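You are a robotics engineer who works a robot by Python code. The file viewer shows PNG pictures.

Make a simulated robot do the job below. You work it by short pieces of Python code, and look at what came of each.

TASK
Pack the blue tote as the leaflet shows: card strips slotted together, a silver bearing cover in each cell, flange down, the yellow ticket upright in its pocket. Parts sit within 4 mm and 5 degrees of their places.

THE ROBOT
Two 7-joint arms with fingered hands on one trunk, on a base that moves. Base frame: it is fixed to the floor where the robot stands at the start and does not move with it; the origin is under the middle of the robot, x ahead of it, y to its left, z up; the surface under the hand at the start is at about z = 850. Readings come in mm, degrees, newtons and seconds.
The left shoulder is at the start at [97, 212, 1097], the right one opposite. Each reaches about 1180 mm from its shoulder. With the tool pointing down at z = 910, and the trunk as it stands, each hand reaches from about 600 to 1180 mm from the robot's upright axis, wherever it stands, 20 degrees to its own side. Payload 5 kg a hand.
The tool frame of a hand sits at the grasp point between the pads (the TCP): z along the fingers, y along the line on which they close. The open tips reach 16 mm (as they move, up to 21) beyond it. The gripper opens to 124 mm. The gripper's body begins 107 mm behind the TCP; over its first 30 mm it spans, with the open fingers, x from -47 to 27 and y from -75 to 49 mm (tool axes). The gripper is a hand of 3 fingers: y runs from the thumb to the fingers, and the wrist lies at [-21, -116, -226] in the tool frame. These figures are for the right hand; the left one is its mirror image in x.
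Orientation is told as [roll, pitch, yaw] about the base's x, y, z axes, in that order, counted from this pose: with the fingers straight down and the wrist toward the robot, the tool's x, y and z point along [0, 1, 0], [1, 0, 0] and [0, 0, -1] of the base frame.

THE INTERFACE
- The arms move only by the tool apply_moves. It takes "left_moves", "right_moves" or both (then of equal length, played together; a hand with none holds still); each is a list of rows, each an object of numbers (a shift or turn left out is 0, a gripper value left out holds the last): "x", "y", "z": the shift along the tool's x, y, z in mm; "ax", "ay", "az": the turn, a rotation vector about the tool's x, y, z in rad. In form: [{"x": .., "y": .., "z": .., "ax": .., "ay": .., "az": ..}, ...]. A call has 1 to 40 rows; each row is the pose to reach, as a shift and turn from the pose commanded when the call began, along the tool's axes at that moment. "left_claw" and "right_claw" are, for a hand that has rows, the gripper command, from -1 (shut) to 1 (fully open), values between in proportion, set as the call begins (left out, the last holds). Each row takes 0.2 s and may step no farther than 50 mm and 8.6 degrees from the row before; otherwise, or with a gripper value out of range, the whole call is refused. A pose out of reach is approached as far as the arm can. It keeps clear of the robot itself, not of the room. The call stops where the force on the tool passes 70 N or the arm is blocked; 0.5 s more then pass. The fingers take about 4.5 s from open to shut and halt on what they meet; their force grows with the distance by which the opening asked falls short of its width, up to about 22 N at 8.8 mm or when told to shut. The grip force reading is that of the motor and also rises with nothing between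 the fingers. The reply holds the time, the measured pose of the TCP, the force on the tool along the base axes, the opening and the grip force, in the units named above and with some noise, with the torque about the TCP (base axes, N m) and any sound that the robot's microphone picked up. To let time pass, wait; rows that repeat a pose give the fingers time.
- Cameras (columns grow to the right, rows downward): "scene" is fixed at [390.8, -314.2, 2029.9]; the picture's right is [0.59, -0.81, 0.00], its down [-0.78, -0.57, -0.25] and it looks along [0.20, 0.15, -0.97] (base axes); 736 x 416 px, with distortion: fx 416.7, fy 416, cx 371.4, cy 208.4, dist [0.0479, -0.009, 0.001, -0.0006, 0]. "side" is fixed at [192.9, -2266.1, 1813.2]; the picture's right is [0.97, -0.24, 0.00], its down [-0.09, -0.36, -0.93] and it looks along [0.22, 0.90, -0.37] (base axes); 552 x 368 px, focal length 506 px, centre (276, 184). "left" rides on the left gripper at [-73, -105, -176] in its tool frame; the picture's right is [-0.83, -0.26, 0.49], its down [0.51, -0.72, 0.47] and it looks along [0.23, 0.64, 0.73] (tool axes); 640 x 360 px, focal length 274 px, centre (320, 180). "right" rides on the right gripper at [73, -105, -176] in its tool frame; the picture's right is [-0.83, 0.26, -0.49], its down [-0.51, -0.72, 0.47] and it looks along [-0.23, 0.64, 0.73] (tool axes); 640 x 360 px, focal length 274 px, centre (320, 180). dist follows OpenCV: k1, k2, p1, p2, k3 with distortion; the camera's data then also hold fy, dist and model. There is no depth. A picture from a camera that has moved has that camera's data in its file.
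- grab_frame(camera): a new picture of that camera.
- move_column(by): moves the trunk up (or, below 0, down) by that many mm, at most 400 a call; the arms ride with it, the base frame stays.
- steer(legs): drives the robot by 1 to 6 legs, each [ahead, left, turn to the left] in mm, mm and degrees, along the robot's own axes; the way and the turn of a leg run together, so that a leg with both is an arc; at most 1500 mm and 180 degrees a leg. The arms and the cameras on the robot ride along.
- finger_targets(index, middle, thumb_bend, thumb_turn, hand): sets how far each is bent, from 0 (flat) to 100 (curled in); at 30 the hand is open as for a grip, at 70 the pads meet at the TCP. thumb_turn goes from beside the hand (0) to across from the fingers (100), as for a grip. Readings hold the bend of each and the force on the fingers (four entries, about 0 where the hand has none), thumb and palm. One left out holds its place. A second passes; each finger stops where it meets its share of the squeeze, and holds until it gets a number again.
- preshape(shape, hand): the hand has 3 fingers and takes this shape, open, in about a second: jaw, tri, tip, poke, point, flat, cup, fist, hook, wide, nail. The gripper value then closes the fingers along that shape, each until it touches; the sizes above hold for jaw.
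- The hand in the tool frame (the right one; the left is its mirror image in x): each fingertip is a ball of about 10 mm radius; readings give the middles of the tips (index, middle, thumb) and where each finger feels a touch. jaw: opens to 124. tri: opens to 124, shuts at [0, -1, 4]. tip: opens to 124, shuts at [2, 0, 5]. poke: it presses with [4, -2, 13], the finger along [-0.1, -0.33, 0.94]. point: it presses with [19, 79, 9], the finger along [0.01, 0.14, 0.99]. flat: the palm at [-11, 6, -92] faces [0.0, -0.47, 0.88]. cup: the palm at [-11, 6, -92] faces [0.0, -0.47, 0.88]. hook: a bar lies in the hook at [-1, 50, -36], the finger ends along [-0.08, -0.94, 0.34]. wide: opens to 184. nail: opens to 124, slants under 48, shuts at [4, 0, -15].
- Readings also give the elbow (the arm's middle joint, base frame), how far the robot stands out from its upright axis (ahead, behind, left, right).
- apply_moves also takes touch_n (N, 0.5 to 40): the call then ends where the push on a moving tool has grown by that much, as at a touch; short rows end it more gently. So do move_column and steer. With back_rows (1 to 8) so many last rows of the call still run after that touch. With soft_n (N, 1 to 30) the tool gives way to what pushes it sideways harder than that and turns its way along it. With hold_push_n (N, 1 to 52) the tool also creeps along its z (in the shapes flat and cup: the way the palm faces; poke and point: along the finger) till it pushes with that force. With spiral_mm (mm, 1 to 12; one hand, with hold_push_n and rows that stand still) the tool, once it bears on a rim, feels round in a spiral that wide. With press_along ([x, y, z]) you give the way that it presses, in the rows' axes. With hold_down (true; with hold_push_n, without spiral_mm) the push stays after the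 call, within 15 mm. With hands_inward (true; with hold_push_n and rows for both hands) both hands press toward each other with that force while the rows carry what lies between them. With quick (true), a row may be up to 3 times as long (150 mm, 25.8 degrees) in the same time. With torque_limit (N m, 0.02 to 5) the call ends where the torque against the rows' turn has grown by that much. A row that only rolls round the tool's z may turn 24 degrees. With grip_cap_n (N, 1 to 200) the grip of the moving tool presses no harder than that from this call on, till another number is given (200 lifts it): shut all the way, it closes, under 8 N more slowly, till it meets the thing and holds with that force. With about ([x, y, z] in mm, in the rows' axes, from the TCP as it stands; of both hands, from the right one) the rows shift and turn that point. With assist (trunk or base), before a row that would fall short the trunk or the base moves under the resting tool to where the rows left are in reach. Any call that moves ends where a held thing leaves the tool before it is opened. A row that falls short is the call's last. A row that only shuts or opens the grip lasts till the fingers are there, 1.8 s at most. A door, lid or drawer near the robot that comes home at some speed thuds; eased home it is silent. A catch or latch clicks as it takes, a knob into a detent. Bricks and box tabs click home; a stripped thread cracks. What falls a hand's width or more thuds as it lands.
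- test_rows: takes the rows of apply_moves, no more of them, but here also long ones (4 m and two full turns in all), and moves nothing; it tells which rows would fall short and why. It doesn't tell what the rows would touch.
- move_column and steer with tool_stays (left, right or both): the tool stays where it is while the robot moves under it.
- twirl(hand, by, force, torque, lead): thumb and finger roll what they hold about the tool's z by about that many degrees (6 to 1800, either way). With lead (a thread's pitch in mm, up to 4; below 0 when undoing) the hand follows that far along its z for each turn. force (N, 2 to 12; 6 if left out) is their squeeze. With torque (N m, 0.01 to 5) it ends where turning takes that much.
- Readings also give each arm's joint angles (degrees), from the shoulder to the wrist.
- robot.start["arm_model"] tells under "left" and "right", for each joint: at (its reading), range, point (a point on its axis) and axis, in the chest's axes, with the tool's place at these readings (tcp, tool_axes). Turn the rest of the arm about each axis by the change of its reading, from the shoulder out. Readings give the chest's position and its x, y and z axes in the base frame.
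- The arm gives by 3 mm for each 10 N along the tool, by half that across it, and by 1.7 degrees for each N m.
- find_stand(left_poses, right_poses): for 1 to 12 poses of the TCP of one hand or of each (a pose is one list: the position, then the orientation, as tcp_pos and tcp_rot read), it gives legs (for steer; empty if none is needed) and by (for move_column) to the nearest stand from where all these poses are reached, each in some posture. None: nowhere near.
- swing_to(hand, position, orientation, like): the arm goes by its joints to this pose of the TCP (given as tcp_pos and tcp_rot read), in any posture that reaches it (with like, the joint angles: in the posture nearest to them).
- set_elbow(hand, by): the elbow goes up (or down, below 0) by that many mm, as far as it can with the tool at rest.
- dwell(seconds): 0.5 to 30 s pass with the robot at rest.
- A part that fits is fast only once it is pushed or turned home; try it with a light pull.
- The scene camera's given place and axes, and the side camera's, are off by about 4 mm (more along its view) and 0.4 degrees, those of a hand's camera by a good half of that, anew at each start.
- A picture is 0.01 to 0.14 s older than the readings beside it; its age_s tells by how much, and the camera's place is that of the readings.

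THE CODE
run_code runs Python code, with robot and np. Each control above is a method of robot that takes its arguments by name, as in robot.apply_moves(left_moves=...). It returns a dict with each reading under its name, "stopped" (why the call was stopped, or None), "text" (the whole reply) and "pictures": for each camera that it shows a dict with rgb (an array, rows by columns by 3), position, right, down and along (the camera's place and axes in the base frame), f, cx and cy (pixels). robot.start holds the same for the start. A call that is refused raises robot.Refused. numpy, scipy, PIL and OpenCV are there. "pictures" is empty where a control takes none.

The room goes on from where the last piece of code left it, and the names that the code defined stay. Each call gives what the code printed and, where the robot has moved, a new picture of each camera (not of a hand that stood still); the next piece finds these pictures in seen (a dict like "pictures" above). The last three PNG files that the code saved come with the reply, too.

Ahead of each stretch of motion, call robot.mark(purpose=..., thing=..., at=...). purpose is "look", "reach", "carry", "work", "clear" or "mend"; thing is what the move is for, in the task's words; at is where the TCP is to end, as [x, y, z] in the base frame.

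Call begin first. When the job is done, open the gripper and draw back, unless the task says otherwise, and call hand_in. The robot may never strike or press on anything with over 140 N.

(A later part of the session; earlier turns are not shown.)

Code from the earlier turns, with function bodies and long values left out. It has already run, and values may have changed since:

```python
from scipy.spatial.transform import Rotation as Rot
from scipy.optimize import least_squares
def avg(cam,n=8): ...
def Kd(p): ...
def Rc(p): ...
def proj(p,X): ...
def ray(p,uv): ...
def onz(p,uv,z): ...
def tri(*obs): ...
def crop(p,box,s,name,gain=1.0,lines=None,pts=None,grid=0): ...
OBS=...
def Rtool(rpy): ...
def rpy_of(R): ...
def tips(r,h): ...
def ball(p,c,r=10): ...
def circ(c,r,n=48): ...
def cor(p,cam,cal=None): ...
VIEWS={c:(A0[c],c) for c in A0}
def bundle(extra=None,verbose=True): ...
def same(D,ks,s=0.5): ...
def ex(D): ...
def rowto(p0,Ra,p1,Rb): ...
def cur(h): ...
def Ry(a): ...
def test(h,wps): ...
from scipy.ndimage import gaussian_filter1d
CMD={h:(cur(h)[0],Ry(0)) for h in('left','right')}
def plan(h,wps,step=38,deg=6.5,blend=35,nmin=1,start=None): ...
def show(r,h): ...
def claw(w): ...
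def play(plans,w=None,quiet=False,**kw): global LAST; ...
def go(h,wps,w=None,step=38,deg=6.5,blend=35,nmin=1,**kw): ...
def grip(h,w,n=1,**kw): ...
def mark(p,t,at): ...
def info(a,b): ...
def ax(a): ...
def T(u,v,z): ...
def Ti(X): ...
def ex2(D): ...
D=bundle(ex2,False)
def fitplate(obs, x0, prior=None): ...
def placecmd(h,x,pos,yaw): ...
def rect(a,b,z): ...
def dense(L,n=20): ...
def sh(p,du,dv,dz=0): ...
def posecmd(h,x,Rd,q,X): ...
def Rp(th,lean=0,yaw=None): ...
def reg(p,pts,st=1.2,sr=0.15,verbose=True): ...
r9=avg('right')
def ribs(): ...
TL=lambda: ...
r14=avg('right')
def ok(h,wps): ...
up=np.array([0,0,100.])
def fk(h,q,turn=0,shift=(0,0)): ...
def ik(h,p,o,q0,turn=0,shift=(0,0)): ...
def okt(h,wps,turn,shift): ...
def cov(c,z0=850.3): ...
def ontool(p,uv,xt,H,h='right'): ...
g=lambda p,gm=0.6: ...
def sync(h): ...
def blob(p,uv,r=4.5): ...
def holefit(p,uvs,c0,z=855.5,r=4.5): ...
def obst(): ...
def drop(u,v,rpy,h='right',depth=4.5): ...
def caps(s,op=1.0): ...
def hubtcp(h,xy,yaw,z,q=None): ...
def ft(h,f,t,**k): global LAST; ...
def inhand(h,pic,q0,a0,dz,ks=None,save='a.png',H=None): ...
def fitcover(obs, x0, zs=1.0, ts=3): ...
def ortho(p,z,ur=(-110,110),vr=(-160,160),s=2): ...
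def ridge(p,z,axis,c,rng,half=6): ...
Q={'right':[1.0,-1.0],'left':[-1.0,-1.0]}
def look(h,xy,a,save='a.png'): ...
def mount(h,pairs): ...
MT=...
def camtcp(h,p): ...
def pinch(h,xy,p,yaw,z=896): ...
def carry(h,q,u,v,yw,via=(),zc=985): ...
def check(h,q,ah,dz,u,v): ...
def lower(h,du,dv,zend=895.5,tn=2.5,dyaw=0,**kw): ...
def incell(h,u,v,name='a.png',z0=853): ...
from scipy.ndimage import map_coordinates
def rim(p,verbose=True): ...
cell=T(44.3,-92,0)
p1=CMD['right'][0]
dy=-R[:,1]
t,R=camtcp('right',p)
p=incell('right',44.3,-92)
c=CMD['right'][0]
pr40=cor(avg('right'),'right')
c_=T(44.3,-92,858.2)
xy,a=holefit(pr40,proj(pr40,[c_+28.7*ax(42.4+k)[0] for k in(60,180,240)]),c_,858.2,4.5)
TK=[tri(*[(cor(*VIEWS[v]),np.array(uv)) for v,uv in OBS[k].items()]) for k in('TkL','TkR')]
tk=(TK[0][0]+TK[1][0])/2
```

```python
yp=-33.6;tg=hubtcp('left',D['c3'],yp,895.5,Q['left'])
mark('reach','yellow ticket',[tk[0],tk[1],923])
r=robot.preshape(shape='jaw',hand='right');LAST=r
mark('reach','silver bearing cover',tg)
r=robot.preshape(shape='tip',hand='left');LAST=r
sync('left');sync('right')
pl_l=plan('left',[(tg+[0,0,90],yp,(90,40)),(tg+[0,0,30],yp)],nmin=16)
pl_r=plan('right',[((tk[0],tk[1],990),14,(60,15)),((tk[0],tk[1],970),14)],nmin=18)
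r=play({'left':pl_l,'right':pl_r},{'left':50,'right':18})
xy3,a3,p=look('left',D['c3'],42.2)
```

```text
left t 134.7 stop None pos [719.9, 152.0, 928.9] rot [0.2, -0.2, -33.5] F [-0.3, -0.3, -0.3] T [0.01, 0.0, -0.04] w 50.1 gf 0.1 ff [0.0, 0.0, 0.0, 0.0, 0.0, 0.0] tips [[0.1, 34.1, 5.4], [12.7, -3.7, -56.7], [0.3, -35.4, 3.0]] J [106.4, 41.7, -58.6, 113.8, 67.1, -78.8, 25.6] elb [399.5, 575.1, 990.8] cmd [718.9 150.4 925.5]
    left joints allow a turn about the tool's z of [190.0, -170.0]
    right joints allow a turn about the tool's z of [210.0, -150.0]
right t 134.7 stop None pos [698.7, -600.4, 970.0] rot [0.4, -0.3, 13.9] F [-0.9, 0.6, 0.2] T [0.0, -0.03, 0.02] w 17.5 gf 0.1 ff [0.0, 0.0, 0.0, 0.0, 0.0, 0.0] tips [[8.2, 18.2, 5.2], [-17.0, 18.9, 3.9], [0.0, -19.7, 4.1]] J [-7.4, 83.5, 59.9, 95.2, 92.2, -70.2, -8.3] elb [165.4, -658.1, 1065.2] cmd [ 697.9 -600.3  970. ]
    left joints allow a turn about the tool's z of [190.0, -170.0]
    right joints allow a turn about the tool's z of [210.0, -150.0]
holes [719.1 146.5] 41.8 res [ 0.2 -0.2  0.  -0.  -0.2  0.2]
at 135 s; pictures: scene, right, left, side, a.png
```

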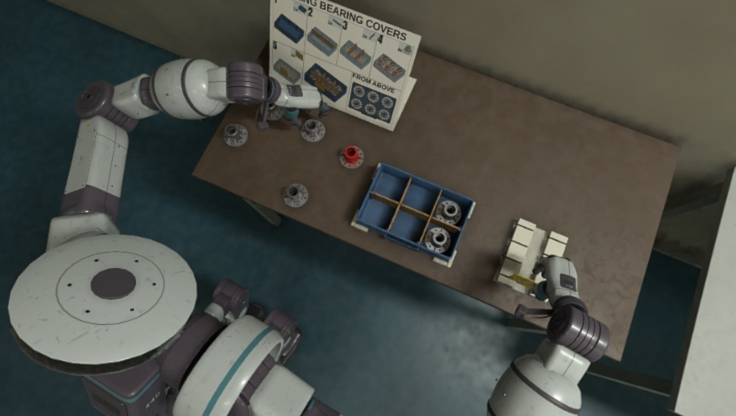

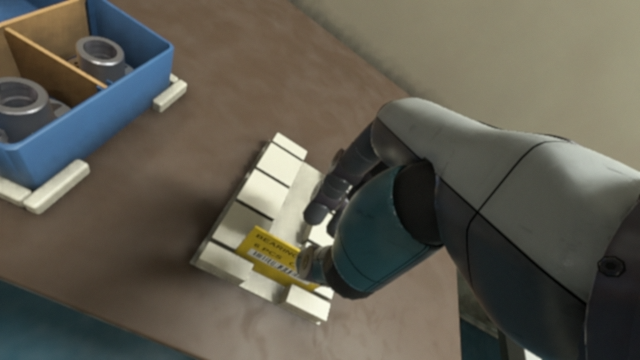

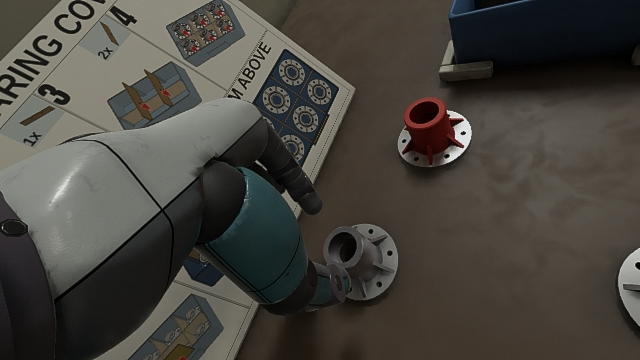

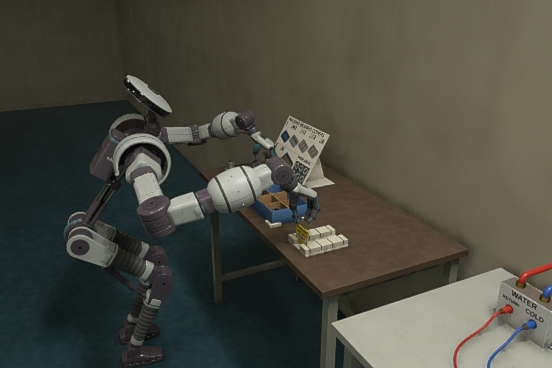

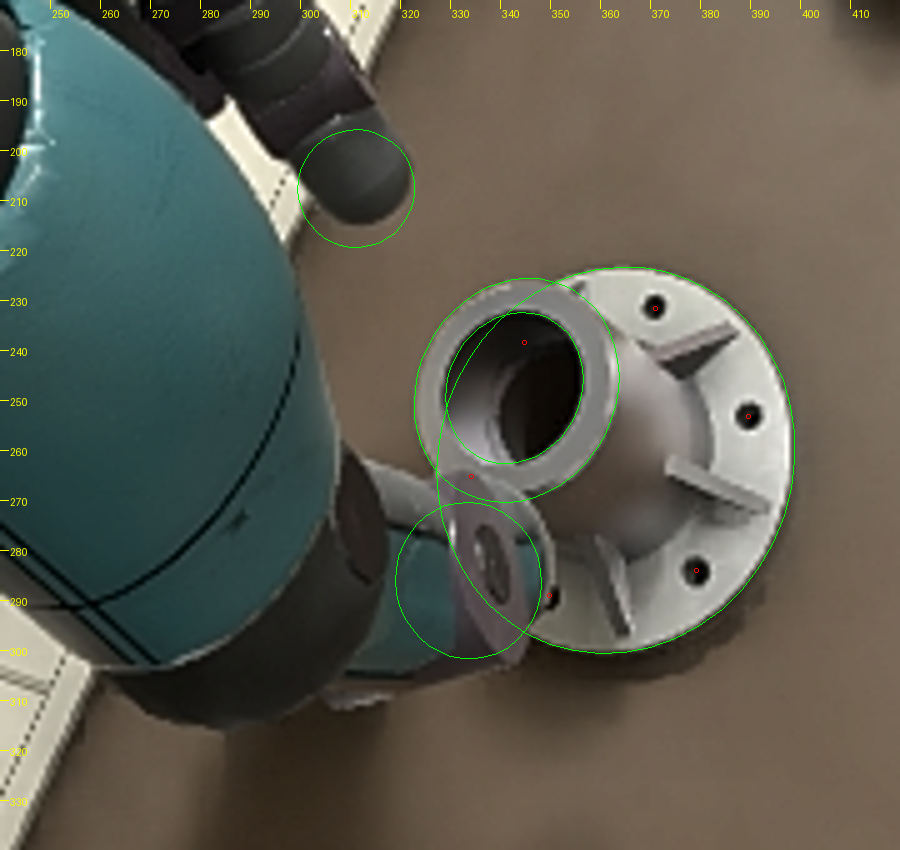

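```python
t,R=camtcp('left',p);print(t,rpy_of(R),cur('left')[0])
c_=np.r_[D['red'][:2],855.5];ar=np.degrees(np.arctan2(*(D['rh2']-D['red'])[1::-1]))
for z in(851.5,855.5,859.5):
    print(z);holefit(p,[(371,231.4),(389.7,253),(379.3,284)],np.r_[xy3,z],z,5)
crop(p,(380,0,640,200),5,'a.png',1.7,grid=10,lines=cov(D['red'])+TL()+[dense(rect(89.5,139.5,850.3))])
s41=avg('side',20);q=cor(s41,'side');crop(g(q),(240,135,295,190),18,'b.png',1.4,grid=5,lines=cov(D['c3'])+[ball(q,c) for c in tips(LAST,'left')])
print(onz(p,(424.5,112),895.3),D['red'],onz(p,(356,87),852),D['leafBR'])
```

```text
[721.6 149.5 927.1] [  0.2  -0.2 -33.4] [719.9 152.  928.9]
851.5
holes [720.9 146.3] 41.8 res [-0.6  0.5  0.2  0.1  0.4 -0.6]
855.5
holes [719.1 146.5] 41.8 res [-0.2  0.2  0.  -0.   0.2 -0.2]
859.5
holes [717.3 146.7] 41.8 res [ 0.1 -0.  -0.1 -0.1 -0.   0.2]
[720.5  -0.4 895.3] [718.8   4.  895.5] [865.9 -55.  852. ] [862.1 -47.5 851.5]
at 135 s; pictures: a.png, b.png
```

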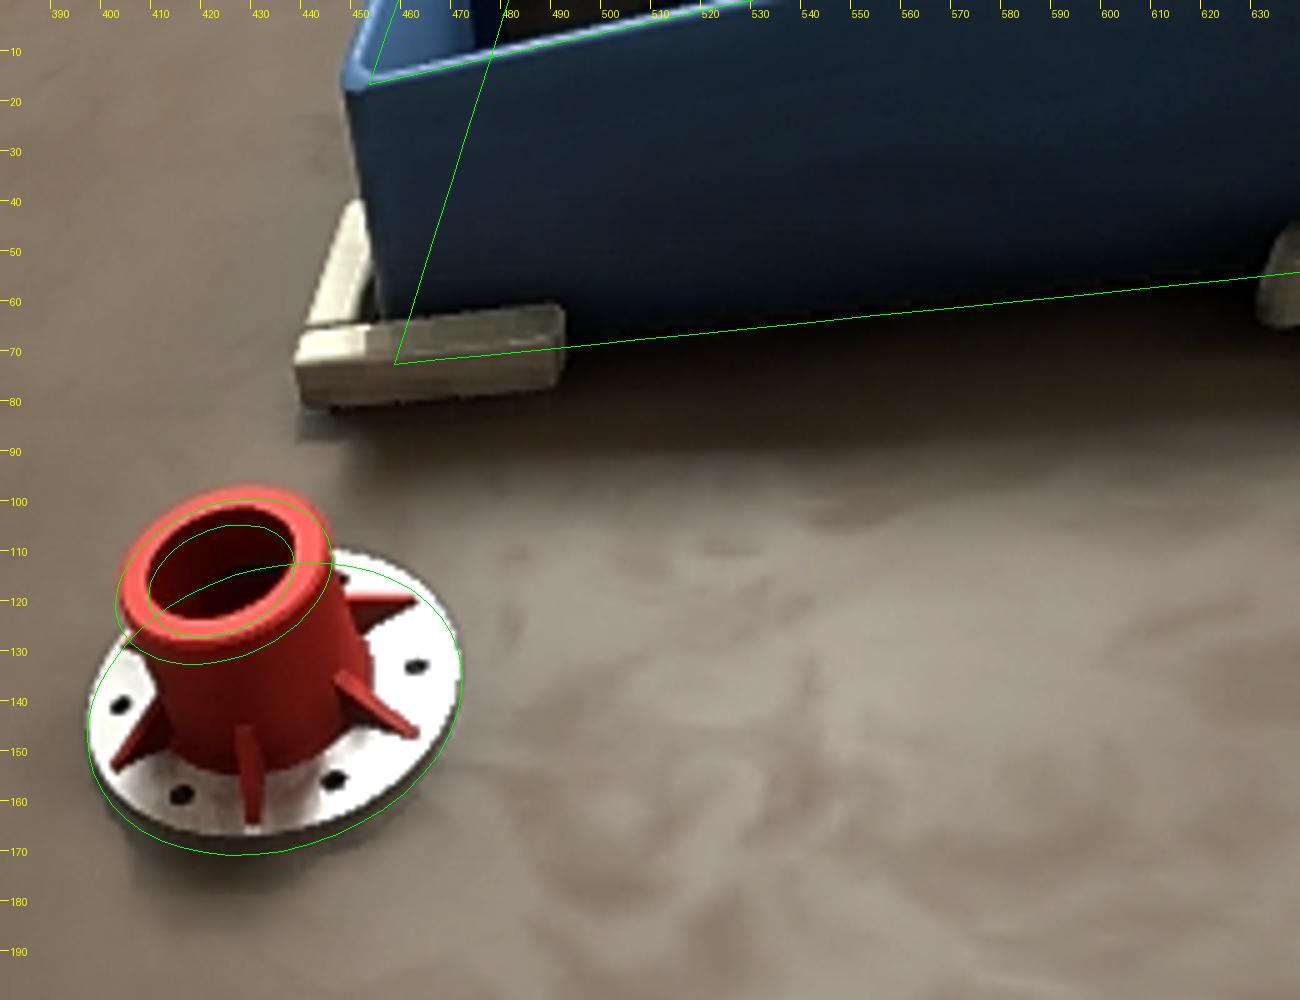

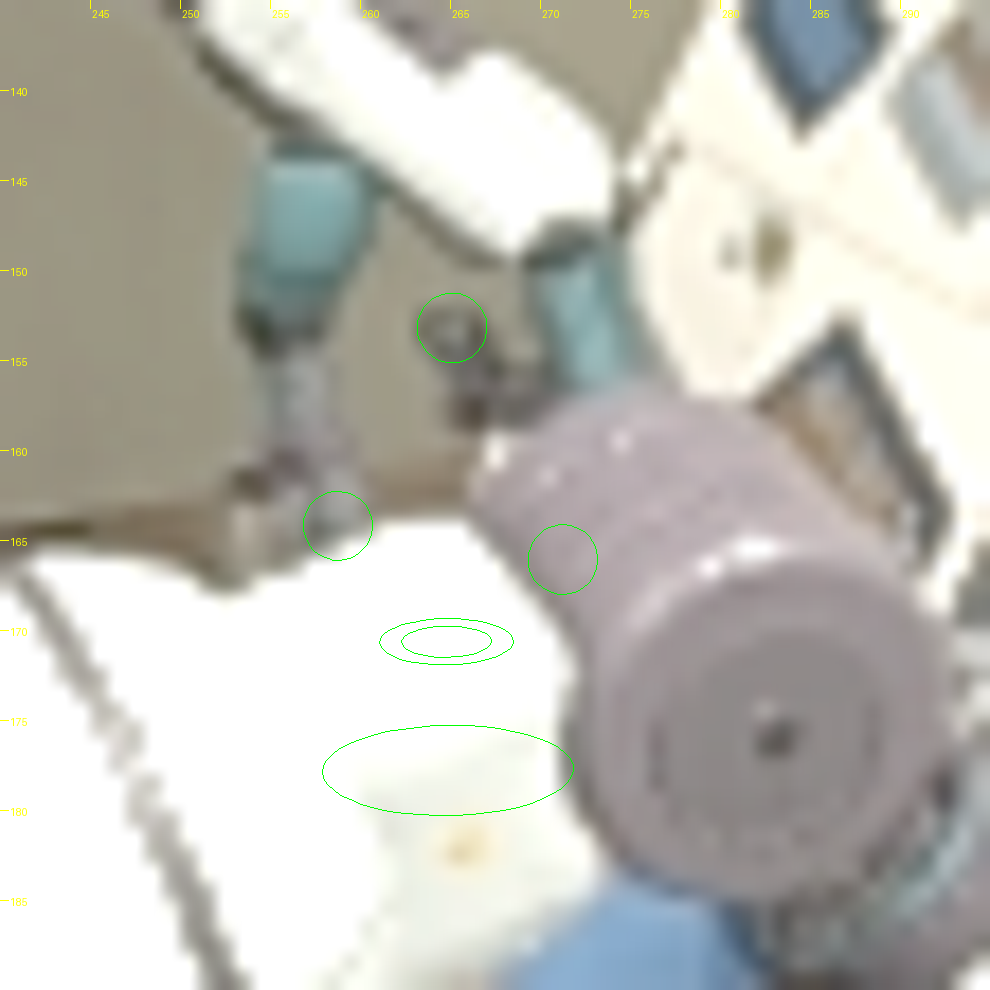

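```python
def rel(h,guess,ah,zs=2.0,name='a.png',pic=None):
    """cover's flange-top centre and hole angle in the tool frame; guess=(x,y,z)"""
    pic=pic or avg(h);p=dict(pic);p['position']=MT[h][0];p['right'],p['down'],p['along']=MT[h][1];sg=1 if h=='right' else -1
    def holes(x,ks): a=np.radians(x[3]+60*np.array(ks));return x[:3]+28.7*np.c_[np.sin(a),np.cos(a),0*a]
    x0=np.r_[guess,ah];ks=[k for k in range(-8,8) if 28<sg*(ah+60*k)<172]
    uv=np.array([blob(p,w,5) for w in proj(p,holes(x0,ks))])
    s=least_squares(lambda x:np.r_[((proj(p,holes(x,ks))-uv)/0.2).ravel(),(x[2]-guess[2])/zs],x0)
    x=s.x;print('in tool',x,'res px',s.fun[:-1]*.2)
    if name:crop(p,(220,170,400,340) if h=='right' else (240,170,420,340),5,name,1.3 if h=='right' else 1.7,grid=10,lines=[circ(x[:3],36.5),circ(x[:3]-[0,0,39.8],19.3)]+[ball(p,np.array(t)) for t in np.array(LAST[h+'_fingertips'])[[0,2]]],pts=holes(x,range(6)))
    return x
def guess(h,xy,a):
    p=cor(avg(h,1),h);t,R=camtcp(h,p);return R.T@(np.r_[xy[:2],855.5]-t),(a-LAST[h+'_tcp_rot'][2])%60
def descend(h,x,dyaw=0,dzf=39.5):
    c,R=CMD[h];R2=Rot.from_euler('z',dyaw,degrees=True).as_matrix()@R
    d=R@x[:3]-R2@np.array([Q[h][0],Q[h][1],dzf]);print('move',d)
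    r=go(h,[(c+d*[1,1,.45],R2,8),(c+d,R2)],step=11,quiet=True,grip_cap_n=5.5)
    assert np.linalg.norm(r[h+'_wrist_force'])<2.5 and max(r[h+'_finger forces'])<.5
    return rel(h,[Q[h][0],Q[h][1],dzf],x[3]-dyaw,1.0)
Q['left']=[-0.9,-1.5]
x=rel('left',*guess('left',xy3,a3))
x=descend('left',x)
if abs(x[0]-Q['left'][0])<1.6 and 37<x[2]<41.3:
    r=grip('left',0,n=2)
    xg=rel('left',x[:3],x[3],0.5,'b.png')
```

```text
in tool [-4.4 -1.4 69.8 15.1] res px [-0.  -0.1  0.1 -0.  -0.   0.1]
move [ -1.9  -3.  -30.3]
in tool [-0.5 -0.9 38.7 15.1] res px [-0.  -0.1  0.  -0.   0.   0.1]
left t 138.3 stop None pos [716.6, 147.0, 895.9] rot [0.2, -0.2, -33.5] F [-1.1, -0.2, -0.1] T [-0.01, 0.01, -0.01] w 33.7 gf 5.2 ff [4.0, 0.0, 0.0, 0.0, 4.4, 0.1] tips [[-2.5, 24.0, 4.4], [13.3, -3.5, -65.9], [-0.1, -28.4, 2.5]] J [103.7, 41.9, -59.4, 114.6, 64.5, -76.9, 25.8] elb [394.5, 576.6, 973.6] cmd [717.1 147.4 895.2]
    left_mean force [-0.29, -0.05, -0.18]
    left_touch [[-0.7, 16.1, 4.9], None, [0.7, -19.8, 3.5]]
    right_mean force [-0.04, 0.0, 0.0]
    left joints allow a turn about the tool's z of [190.0, -140.0]
in tool [-0.7 -1.  38.5 14.8] res px [ 0.  -0.1 -0.1  0.   0.1  0.1]
at 138 s; pictures: scene, left, side, a.png, b.png
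```

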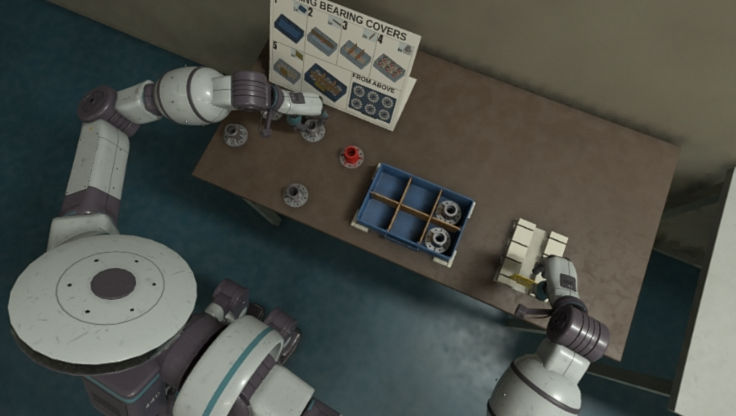

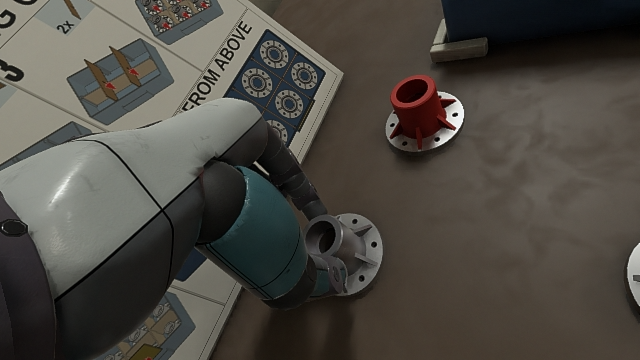

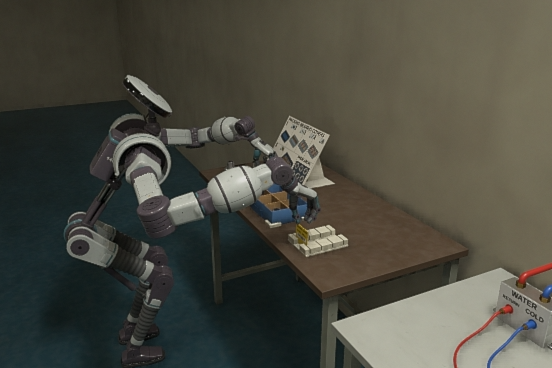

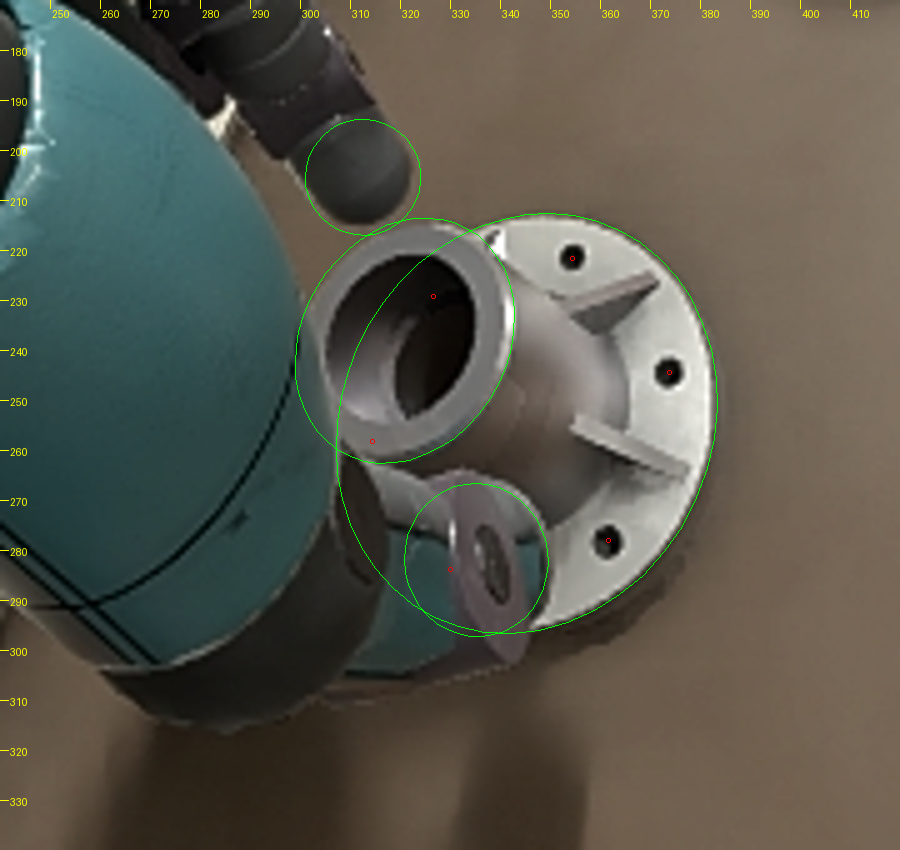

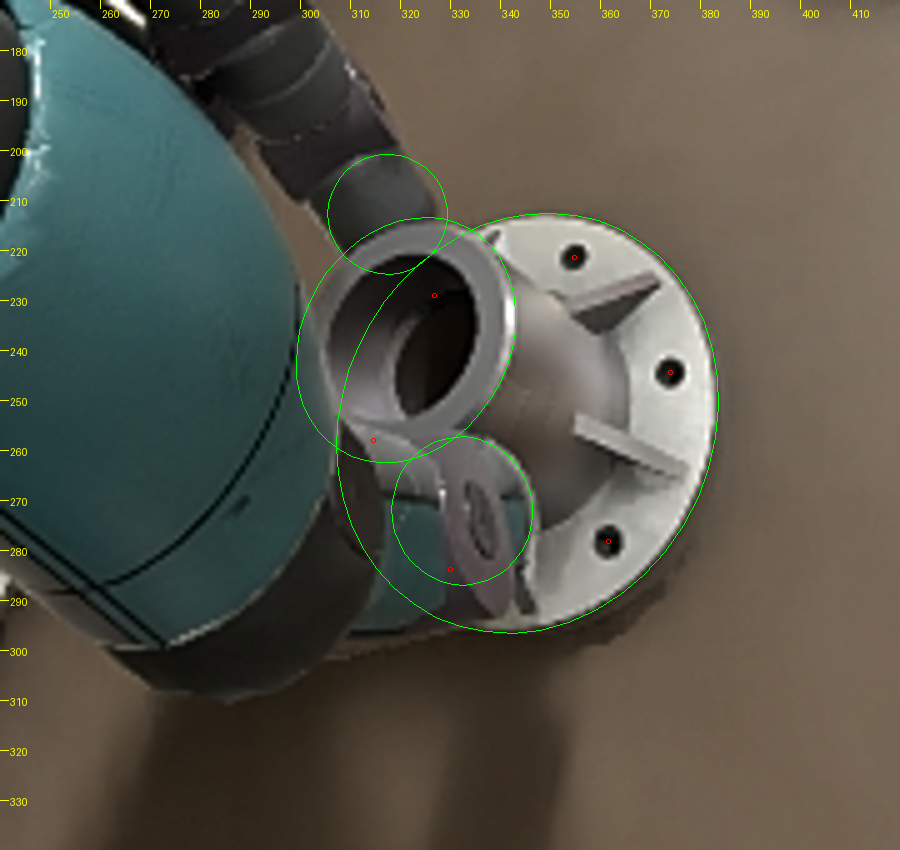

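```python
import inspect
print(xg, cur('left'), CMD['left'])
```

```text
[-0.7 -1.  38.5 14.8] (array([716.6, 147. , 895.9]), array([[ 0.6,  0.8,  0. ],
       [ 0.8, -0.6,  0. ],
       [ 0. ,  0. , -1. ]])) (array([717.1, 147.4, 895.2]), array([[ 0.6,  0.8,  0. ],
       [ 0.8, -0.6,  0. ],
       [ 0. ,  0. , -1. ]]))
at 138 s; pictures: none, as the robot has not moved
```

```python
yw=-32.8
r=carry('left',xg[:2],44.3,0,yw)
x=rel('left',xg[:3],xg[3],0.7,name='b.png')
p=check('left',x[:2],x[3],x[2],44.3,0);o=rim(p)
```

```text
left t 142.3 stop None pos [726.5, -237.5, 965.8] rot [0.1, 0.0, -32.4] F [0.1, 0.0, -1.5] T [-0.01, 0.03, 0.0] w 33.7 gf 5.7 ff [4.2, 0.0, 0.0, 0.0, 4.1, 0.0] tips [[-2.5, 24.0, 4.4], [13.3, -2.6, -68.8], [-0.1, -28.4, 2.5]] J [117.7, -1.1, -69.8, 90.4, 54.1, -85.1, 46.1] elb [548.3, 248.2, 1043.8] cmd [ 724.  -238.   965.3]
    left_touch [[-0.7, 15.8, 4.4], None, [-0.7, -20.1, 3.0]]
    left joints allow a turn about the tool's z of [130.0, -100.0]
in tool [-0.9 -1.2 38.5 14.9] res px [ 0. -0. -0.  0.  0. -0.]
holes [ 725.9 -237.9] 42.5 res [-0. -0.  0.  0. -0. -0.]
flange at [ 47.9  -0.1 927.3] err [ 3.6 -0.1] angle err 0.12757951377117394
far n 15 range -125.0 103.0 outward offset 4.1 slope deg -0.12
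near n 23 range -125.0 7.0 outward offset -3.5 slope deg 3.14
right n 31 range -75.0 75.0 outward offset 1.0 slope deg 0.13
at 142 s; pictures: scene, left, side, b.png, a.png
```

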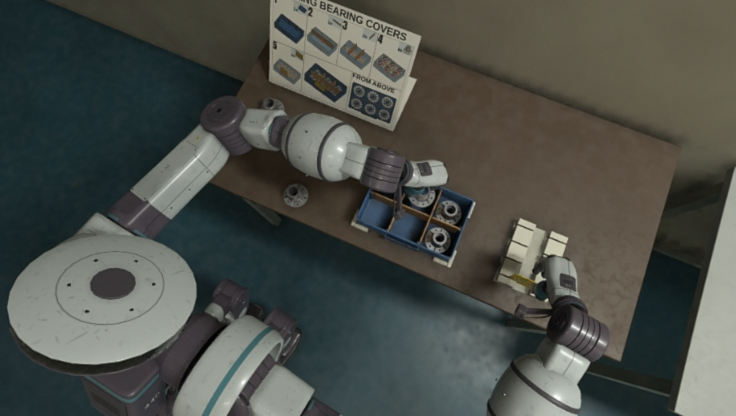

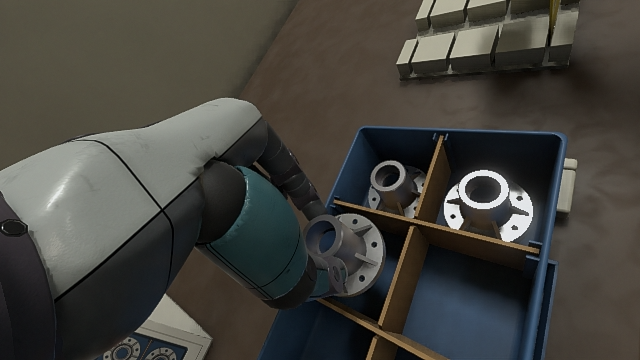

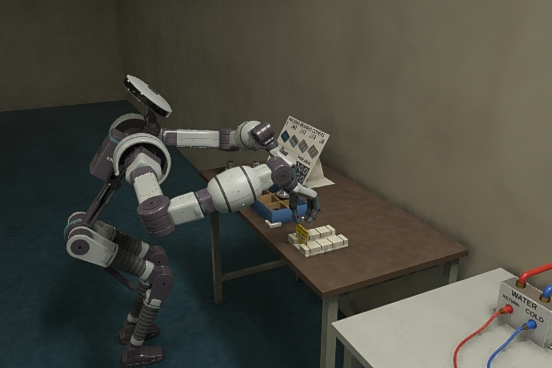

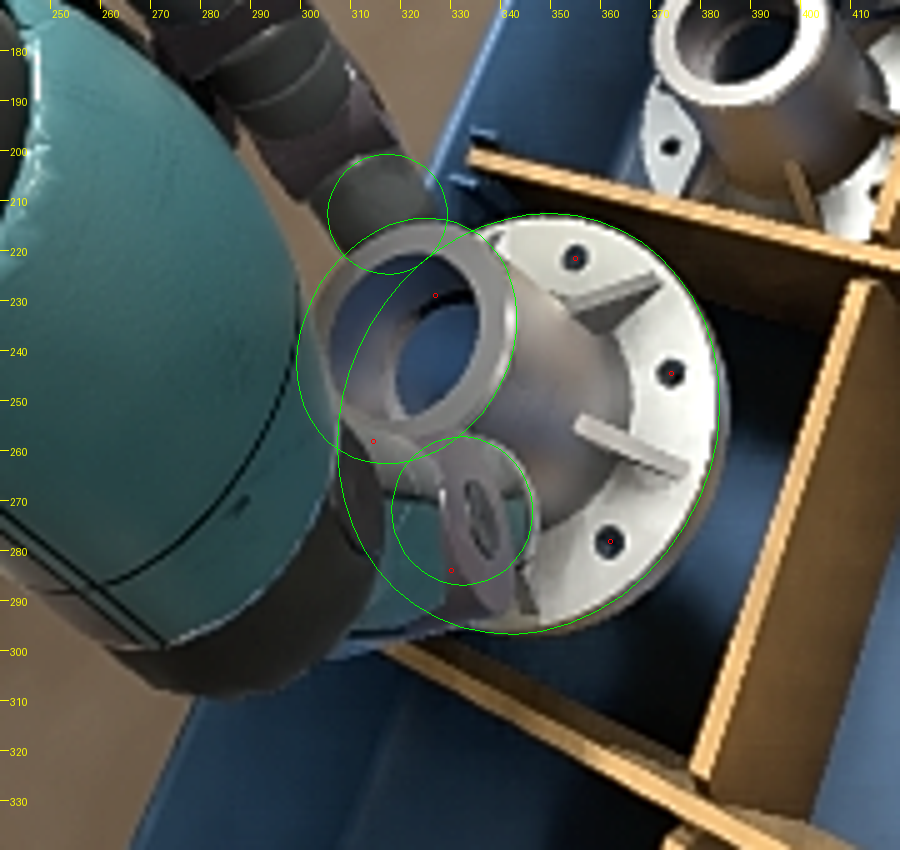

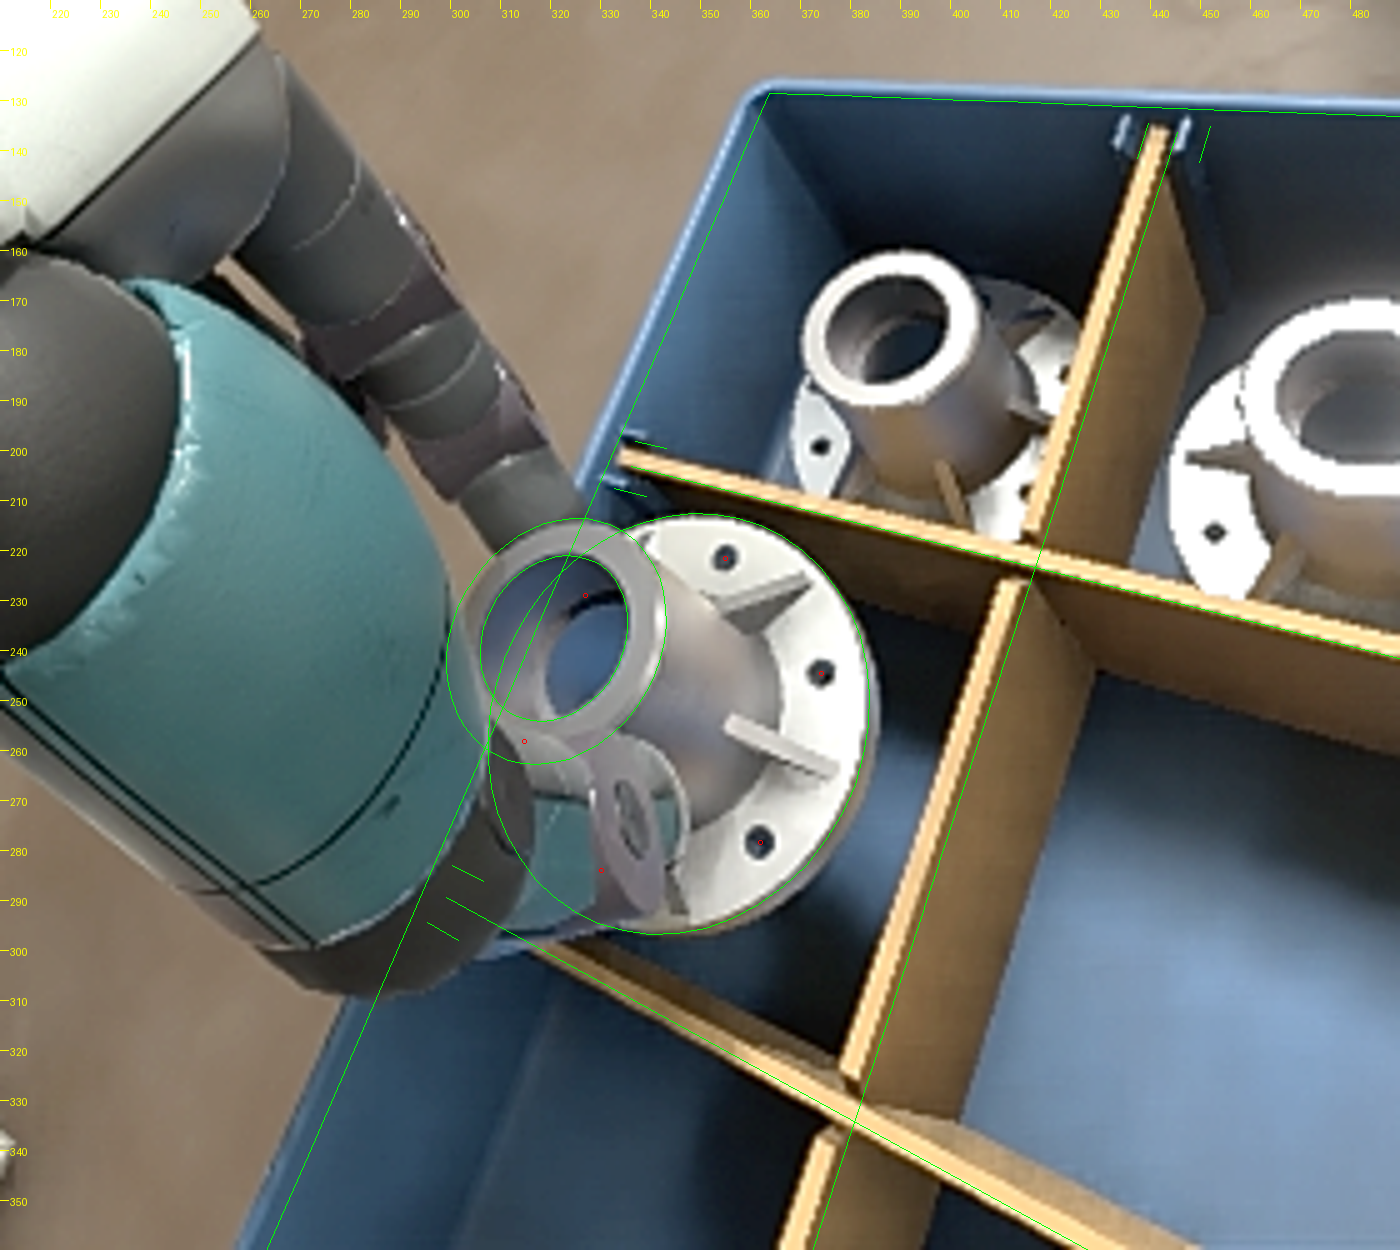

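```python
PK=[p]
r=lower('left',0.0,-0.7)
p=incell('left',44.3,0);o=rim(p);x2=rel('left',x[:3],x[3],1.5,name='b.png')
```

```text
left t 146.2 stop stopped in row 16 (left hand): the force on the tool changed by as much as was asked; the commanded pose now lies on the row's line, as far along as the tool got pos [724.8, -239.3, 899.1] rot [0.0, 0.0, -32.4] F [-0.2, -0.7, -0.9] T [0.0, 0.01, -0.02] w 33.8 gf 5.8 ff [4.4, 0.0, 0.0, 0.1, 4.4, 0.0] tips [[-2.5, 24.0, 4.4], [13.3, -2.6, -68.8], [-0.1, -28.4, 2.5]] J [113.3, 0.0, -73.2, 91.6, 50.1, -81.6, 47.2] elb [543.6, 258.4, 1003.9] cmd [ 724.8 -239.3  899.1]
    left_touch [[-1.3, 16.0, 5.1], None, [-0.7, -20.5, 3.3]]
    left joints allow a turn about the tool's z of [130.0, -110.0]
    stopped in row 16 (left hand) the force on the tool changed by as much as was asked; the commanded pose now lies on the row's line, as far along as the tool got
near n 23 range -125.0 7.0 outward offset -4.2 slope deg 2.68
right n 31 range -75.0 75.0 outward offset 1.1 slope deg 0.18
in tool [ 1.5  4.1 44.9 13.3] res px [-0.1  0.1  0.5  0.3 -0.5 -0.5]
at 146 s; pictures: scene, left, side, a.png, b.png
```

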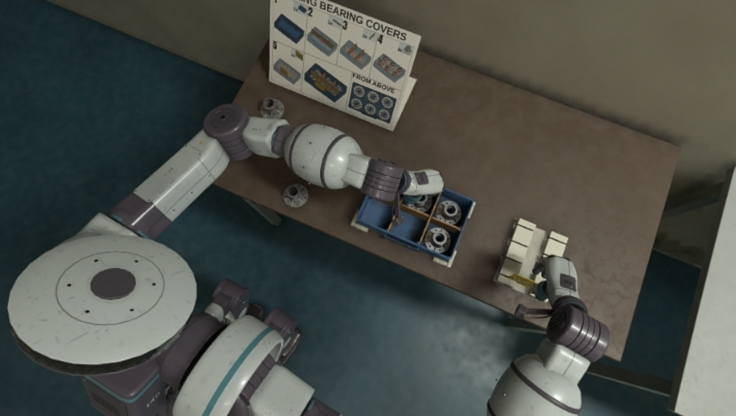

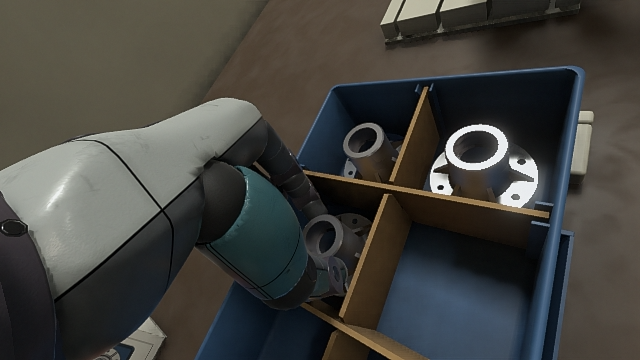

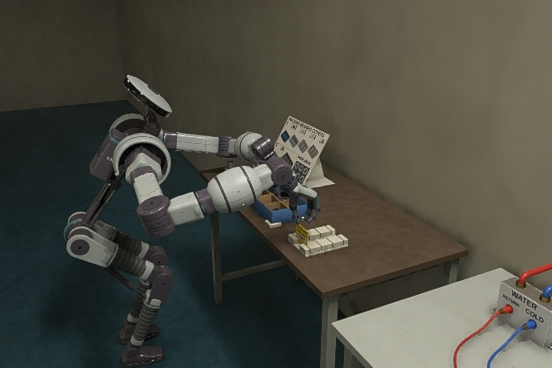

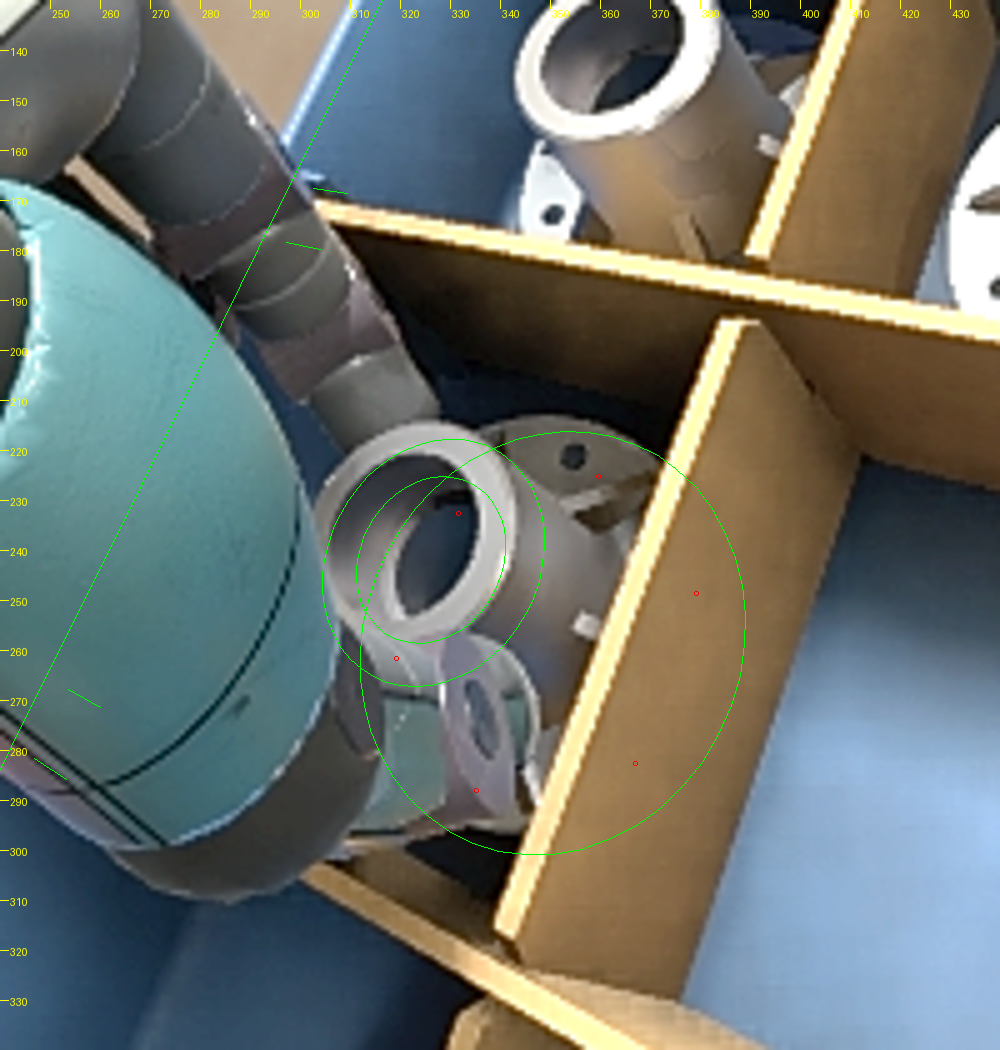

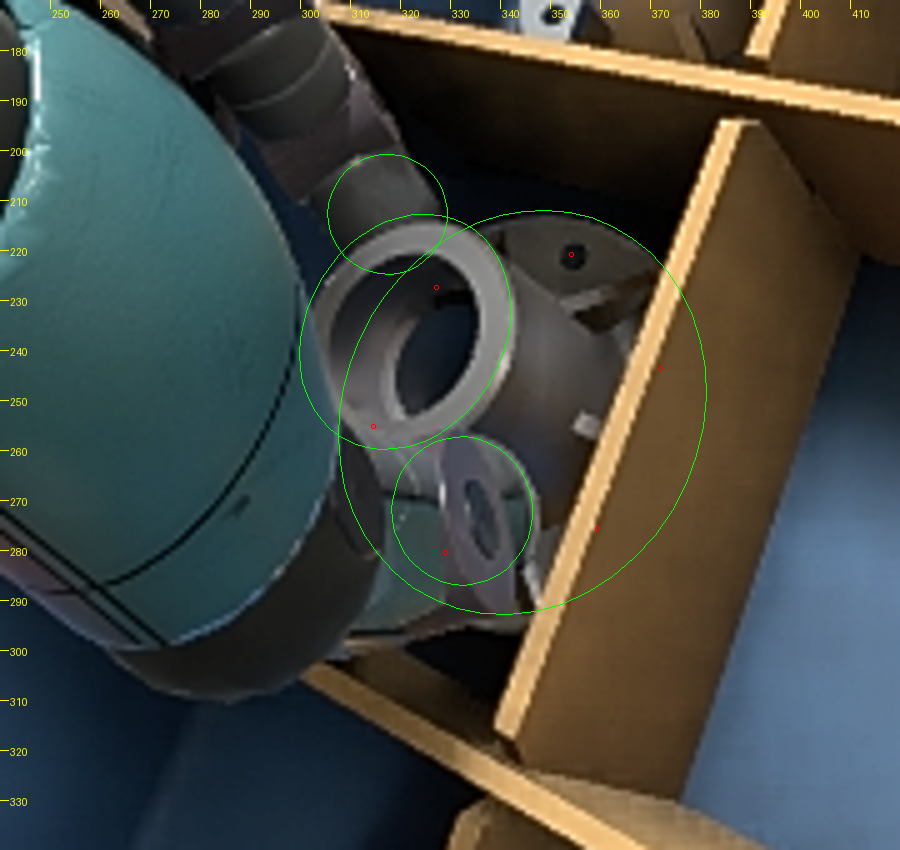

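```python
def strips(p,verbose=True):
    a=p['rgb'].astype(float);b=a[...,0]-a[...,2]*0.5;out={}
    for nm,ts,f in(('long',np.r_[-125:-55:6,-36:37:6,56:126:6],lambda t,e:T(e,t,913)),('sR',np.r_[-75:-8:5,10:76:5],lambda t,e:T(t,-45.5+e,913)),('sL',np.r_[-75:-8:5,10:76:5],lambda t,e:T(t,45.5+e,913))):
        es=np.arange(-8,8.01,.1);L=[]
        for t in ts:
            uv=proj(p,[f(t,e) for e in es])
            if uv.min()<2 or uv[:,0].max()>a.shape[1]-2 or uv[:,1].max()>a.shape[0]-2:continue
            s=gaussian_filter1d(map_coordinates(b,[uv[:,1]-.5,uv[:,0]-.5],order=1),5);i=np.argmax(s)
            c=[map_coordinates(a[...,k],[[uv[i,1]-.5],[uv[i,0]-.5]],order=1)[0] for k in range(3)]
            if c[0]<1.5*c[2] or i<15 or i>len(es)-15:continue
            gr=np.gradient(s);i0=max(0,i-30);i1=min(len(es),i+30)
            L.append((t,(es[i0+np.argmax(gr[i0:i])]+es[i+np.argmin(gr[i:i1])])/2))
        if len(L)>2:
            L=np.array(L);out[nm]=L
            if verbose:print(nm,len(L),'offset',round(float(np.median(L[:,1])),1),L[:,1].round(1))
    return out
s=strips(p);print(o['near'].T)
print(Ti(onz(p,blob(p,np.array([354.5,221.3]),4),858.2+1)),Ti(onz(p,blob(p,np.array([354.5,221.3]),4),858.2+2)), [Ti(T(44.3,0,0)+28.7*ax(42.4+60*k)[0])[:2] for k in range(6)])
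t,R=camtcp('left',p);print(Ti(t+R@x[:3]))
s=strips(PK[0])
```

```text
long 26 offset 3.9 [4.  4.1 3.9 4.1 4.  4.  4.  4.  3.8 3.9 4.  3.9 3.9 3.9 3.9 3.9 3.9 3.8 3.7 3.8 3.7 3.8 3.6 3.8 3.8 3.7]
sR 22 offset -1.9 [-2.  -2.  -2.1 -2.  -1.9 -2.  -1.9 -2.  -1.9 -2.  -2.  -2.  -2.  -1.9 -1.9 -1.9 -1.9 -1.9 -1.9 -1.9 -1.9 -1.9]
sL 6 offset -1.0 [-1.1 -1.  -1.  -0.9 -0.9 -0.9]
[[-125.  -119.  -113.  -107.  -101.   -95.   -89.   -83.   -77.   -71.   -65.   -59.   -53.   -47.   -41.   -35.   -29.   -23.   -17.   -11.    -5.     1.
     7. ]
 [  -4.4   -4.5   -4.5   -4.5   -4.5   -4.5   -4.5   -4.4   -4.4   -4.3   -4.2   -4.2   -4.2   -4.2   -4.2   -4.1    0.5    0.5    0.5    0.5    0.6    0.6
     0.6]]
[ 49.9 -30.7 859.2] [ 49.3 -30.5 860.2] [array([69.1, 14.4]), array([44.3, 28.7]), array([19.4, 14.3]), array([ 19.5, -14.4]), array([ 44.3, -28.7]), array([ 69.2, -14.3])]
[ 48.1  -1.2 861.7]
long 26 offset 3.2 [3.2 3.4 3.3 3.3 3.3 3.3 3.2 3.2 2.5 3.3 2.9 3.2 3.1 3.2 3.  3.2 3.2 3.  3.1 3.1 3.1 3.2 3.  3.1 3.1 3.1]
sR 24 offset -1.7 [-1.7 -1.8 -1.8 -1.8 -1.8 -1.7 -1.6 -1.7 -1.8 -1.8 -1.7 -1.7 -1.6 -1.7 -1.8 -1.7 -1.6 -1.3 -1.4 -1.5 -1.7 -1.8 -1.8 -1.7]
sL 13 offset -0.7 [-0.8 -0.9 -0.7 -0.7 -0.7 -0.8 -0.7 -0.8 -0.6 -0.6 -0.6 -0.7 -0.6]
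at 146 s; pictures: none, as the robot has not moved
```

```python
h='left'
c,R=CMD[h]
mark('clear','silver bearing cover',[c[0],c[1],960])
r=grip(h,41)
p=incell('left',44.3+3.9,-1)
print(hubtcp(h,D['c4'],-26.7,895.5,Q[h]))
```

```text
left t 147.7 stop None pos [724.6, -239.0, 899.1] rot [0.0, 0.0, -32.4] F [-0.7, 0.3, 0.2] T [-0.02, -0.03, -0.02] w 40.7 gf 0.1 ff [1.6, 0.0, 0.1, 0.0, 0.1, 0.1] tips [[-1.3, 29.0, 5.2], [12.7, -4.3, -59.0], [0.3, -31.1, 3.0]] J [113.3, 0.0, -73.2, 91.6, 50.1, -81.6, 47.2] elb [543.6, 258.4, 1003.9] cmd [ 724.8 -239.3  899.1]
    left_mean force [-0.36, 0.26, -0.25]
    left_touch [[-2.5, 47.0, -22.3], None, None]
    right_mean force [-0.11, 0.29, -0.12]
    left joints allow a turn about the tool's z of [130.0, -110.0]
[528.3  64.9 895.5]
at 148 s; pictures: scene, left, side, a.png
```

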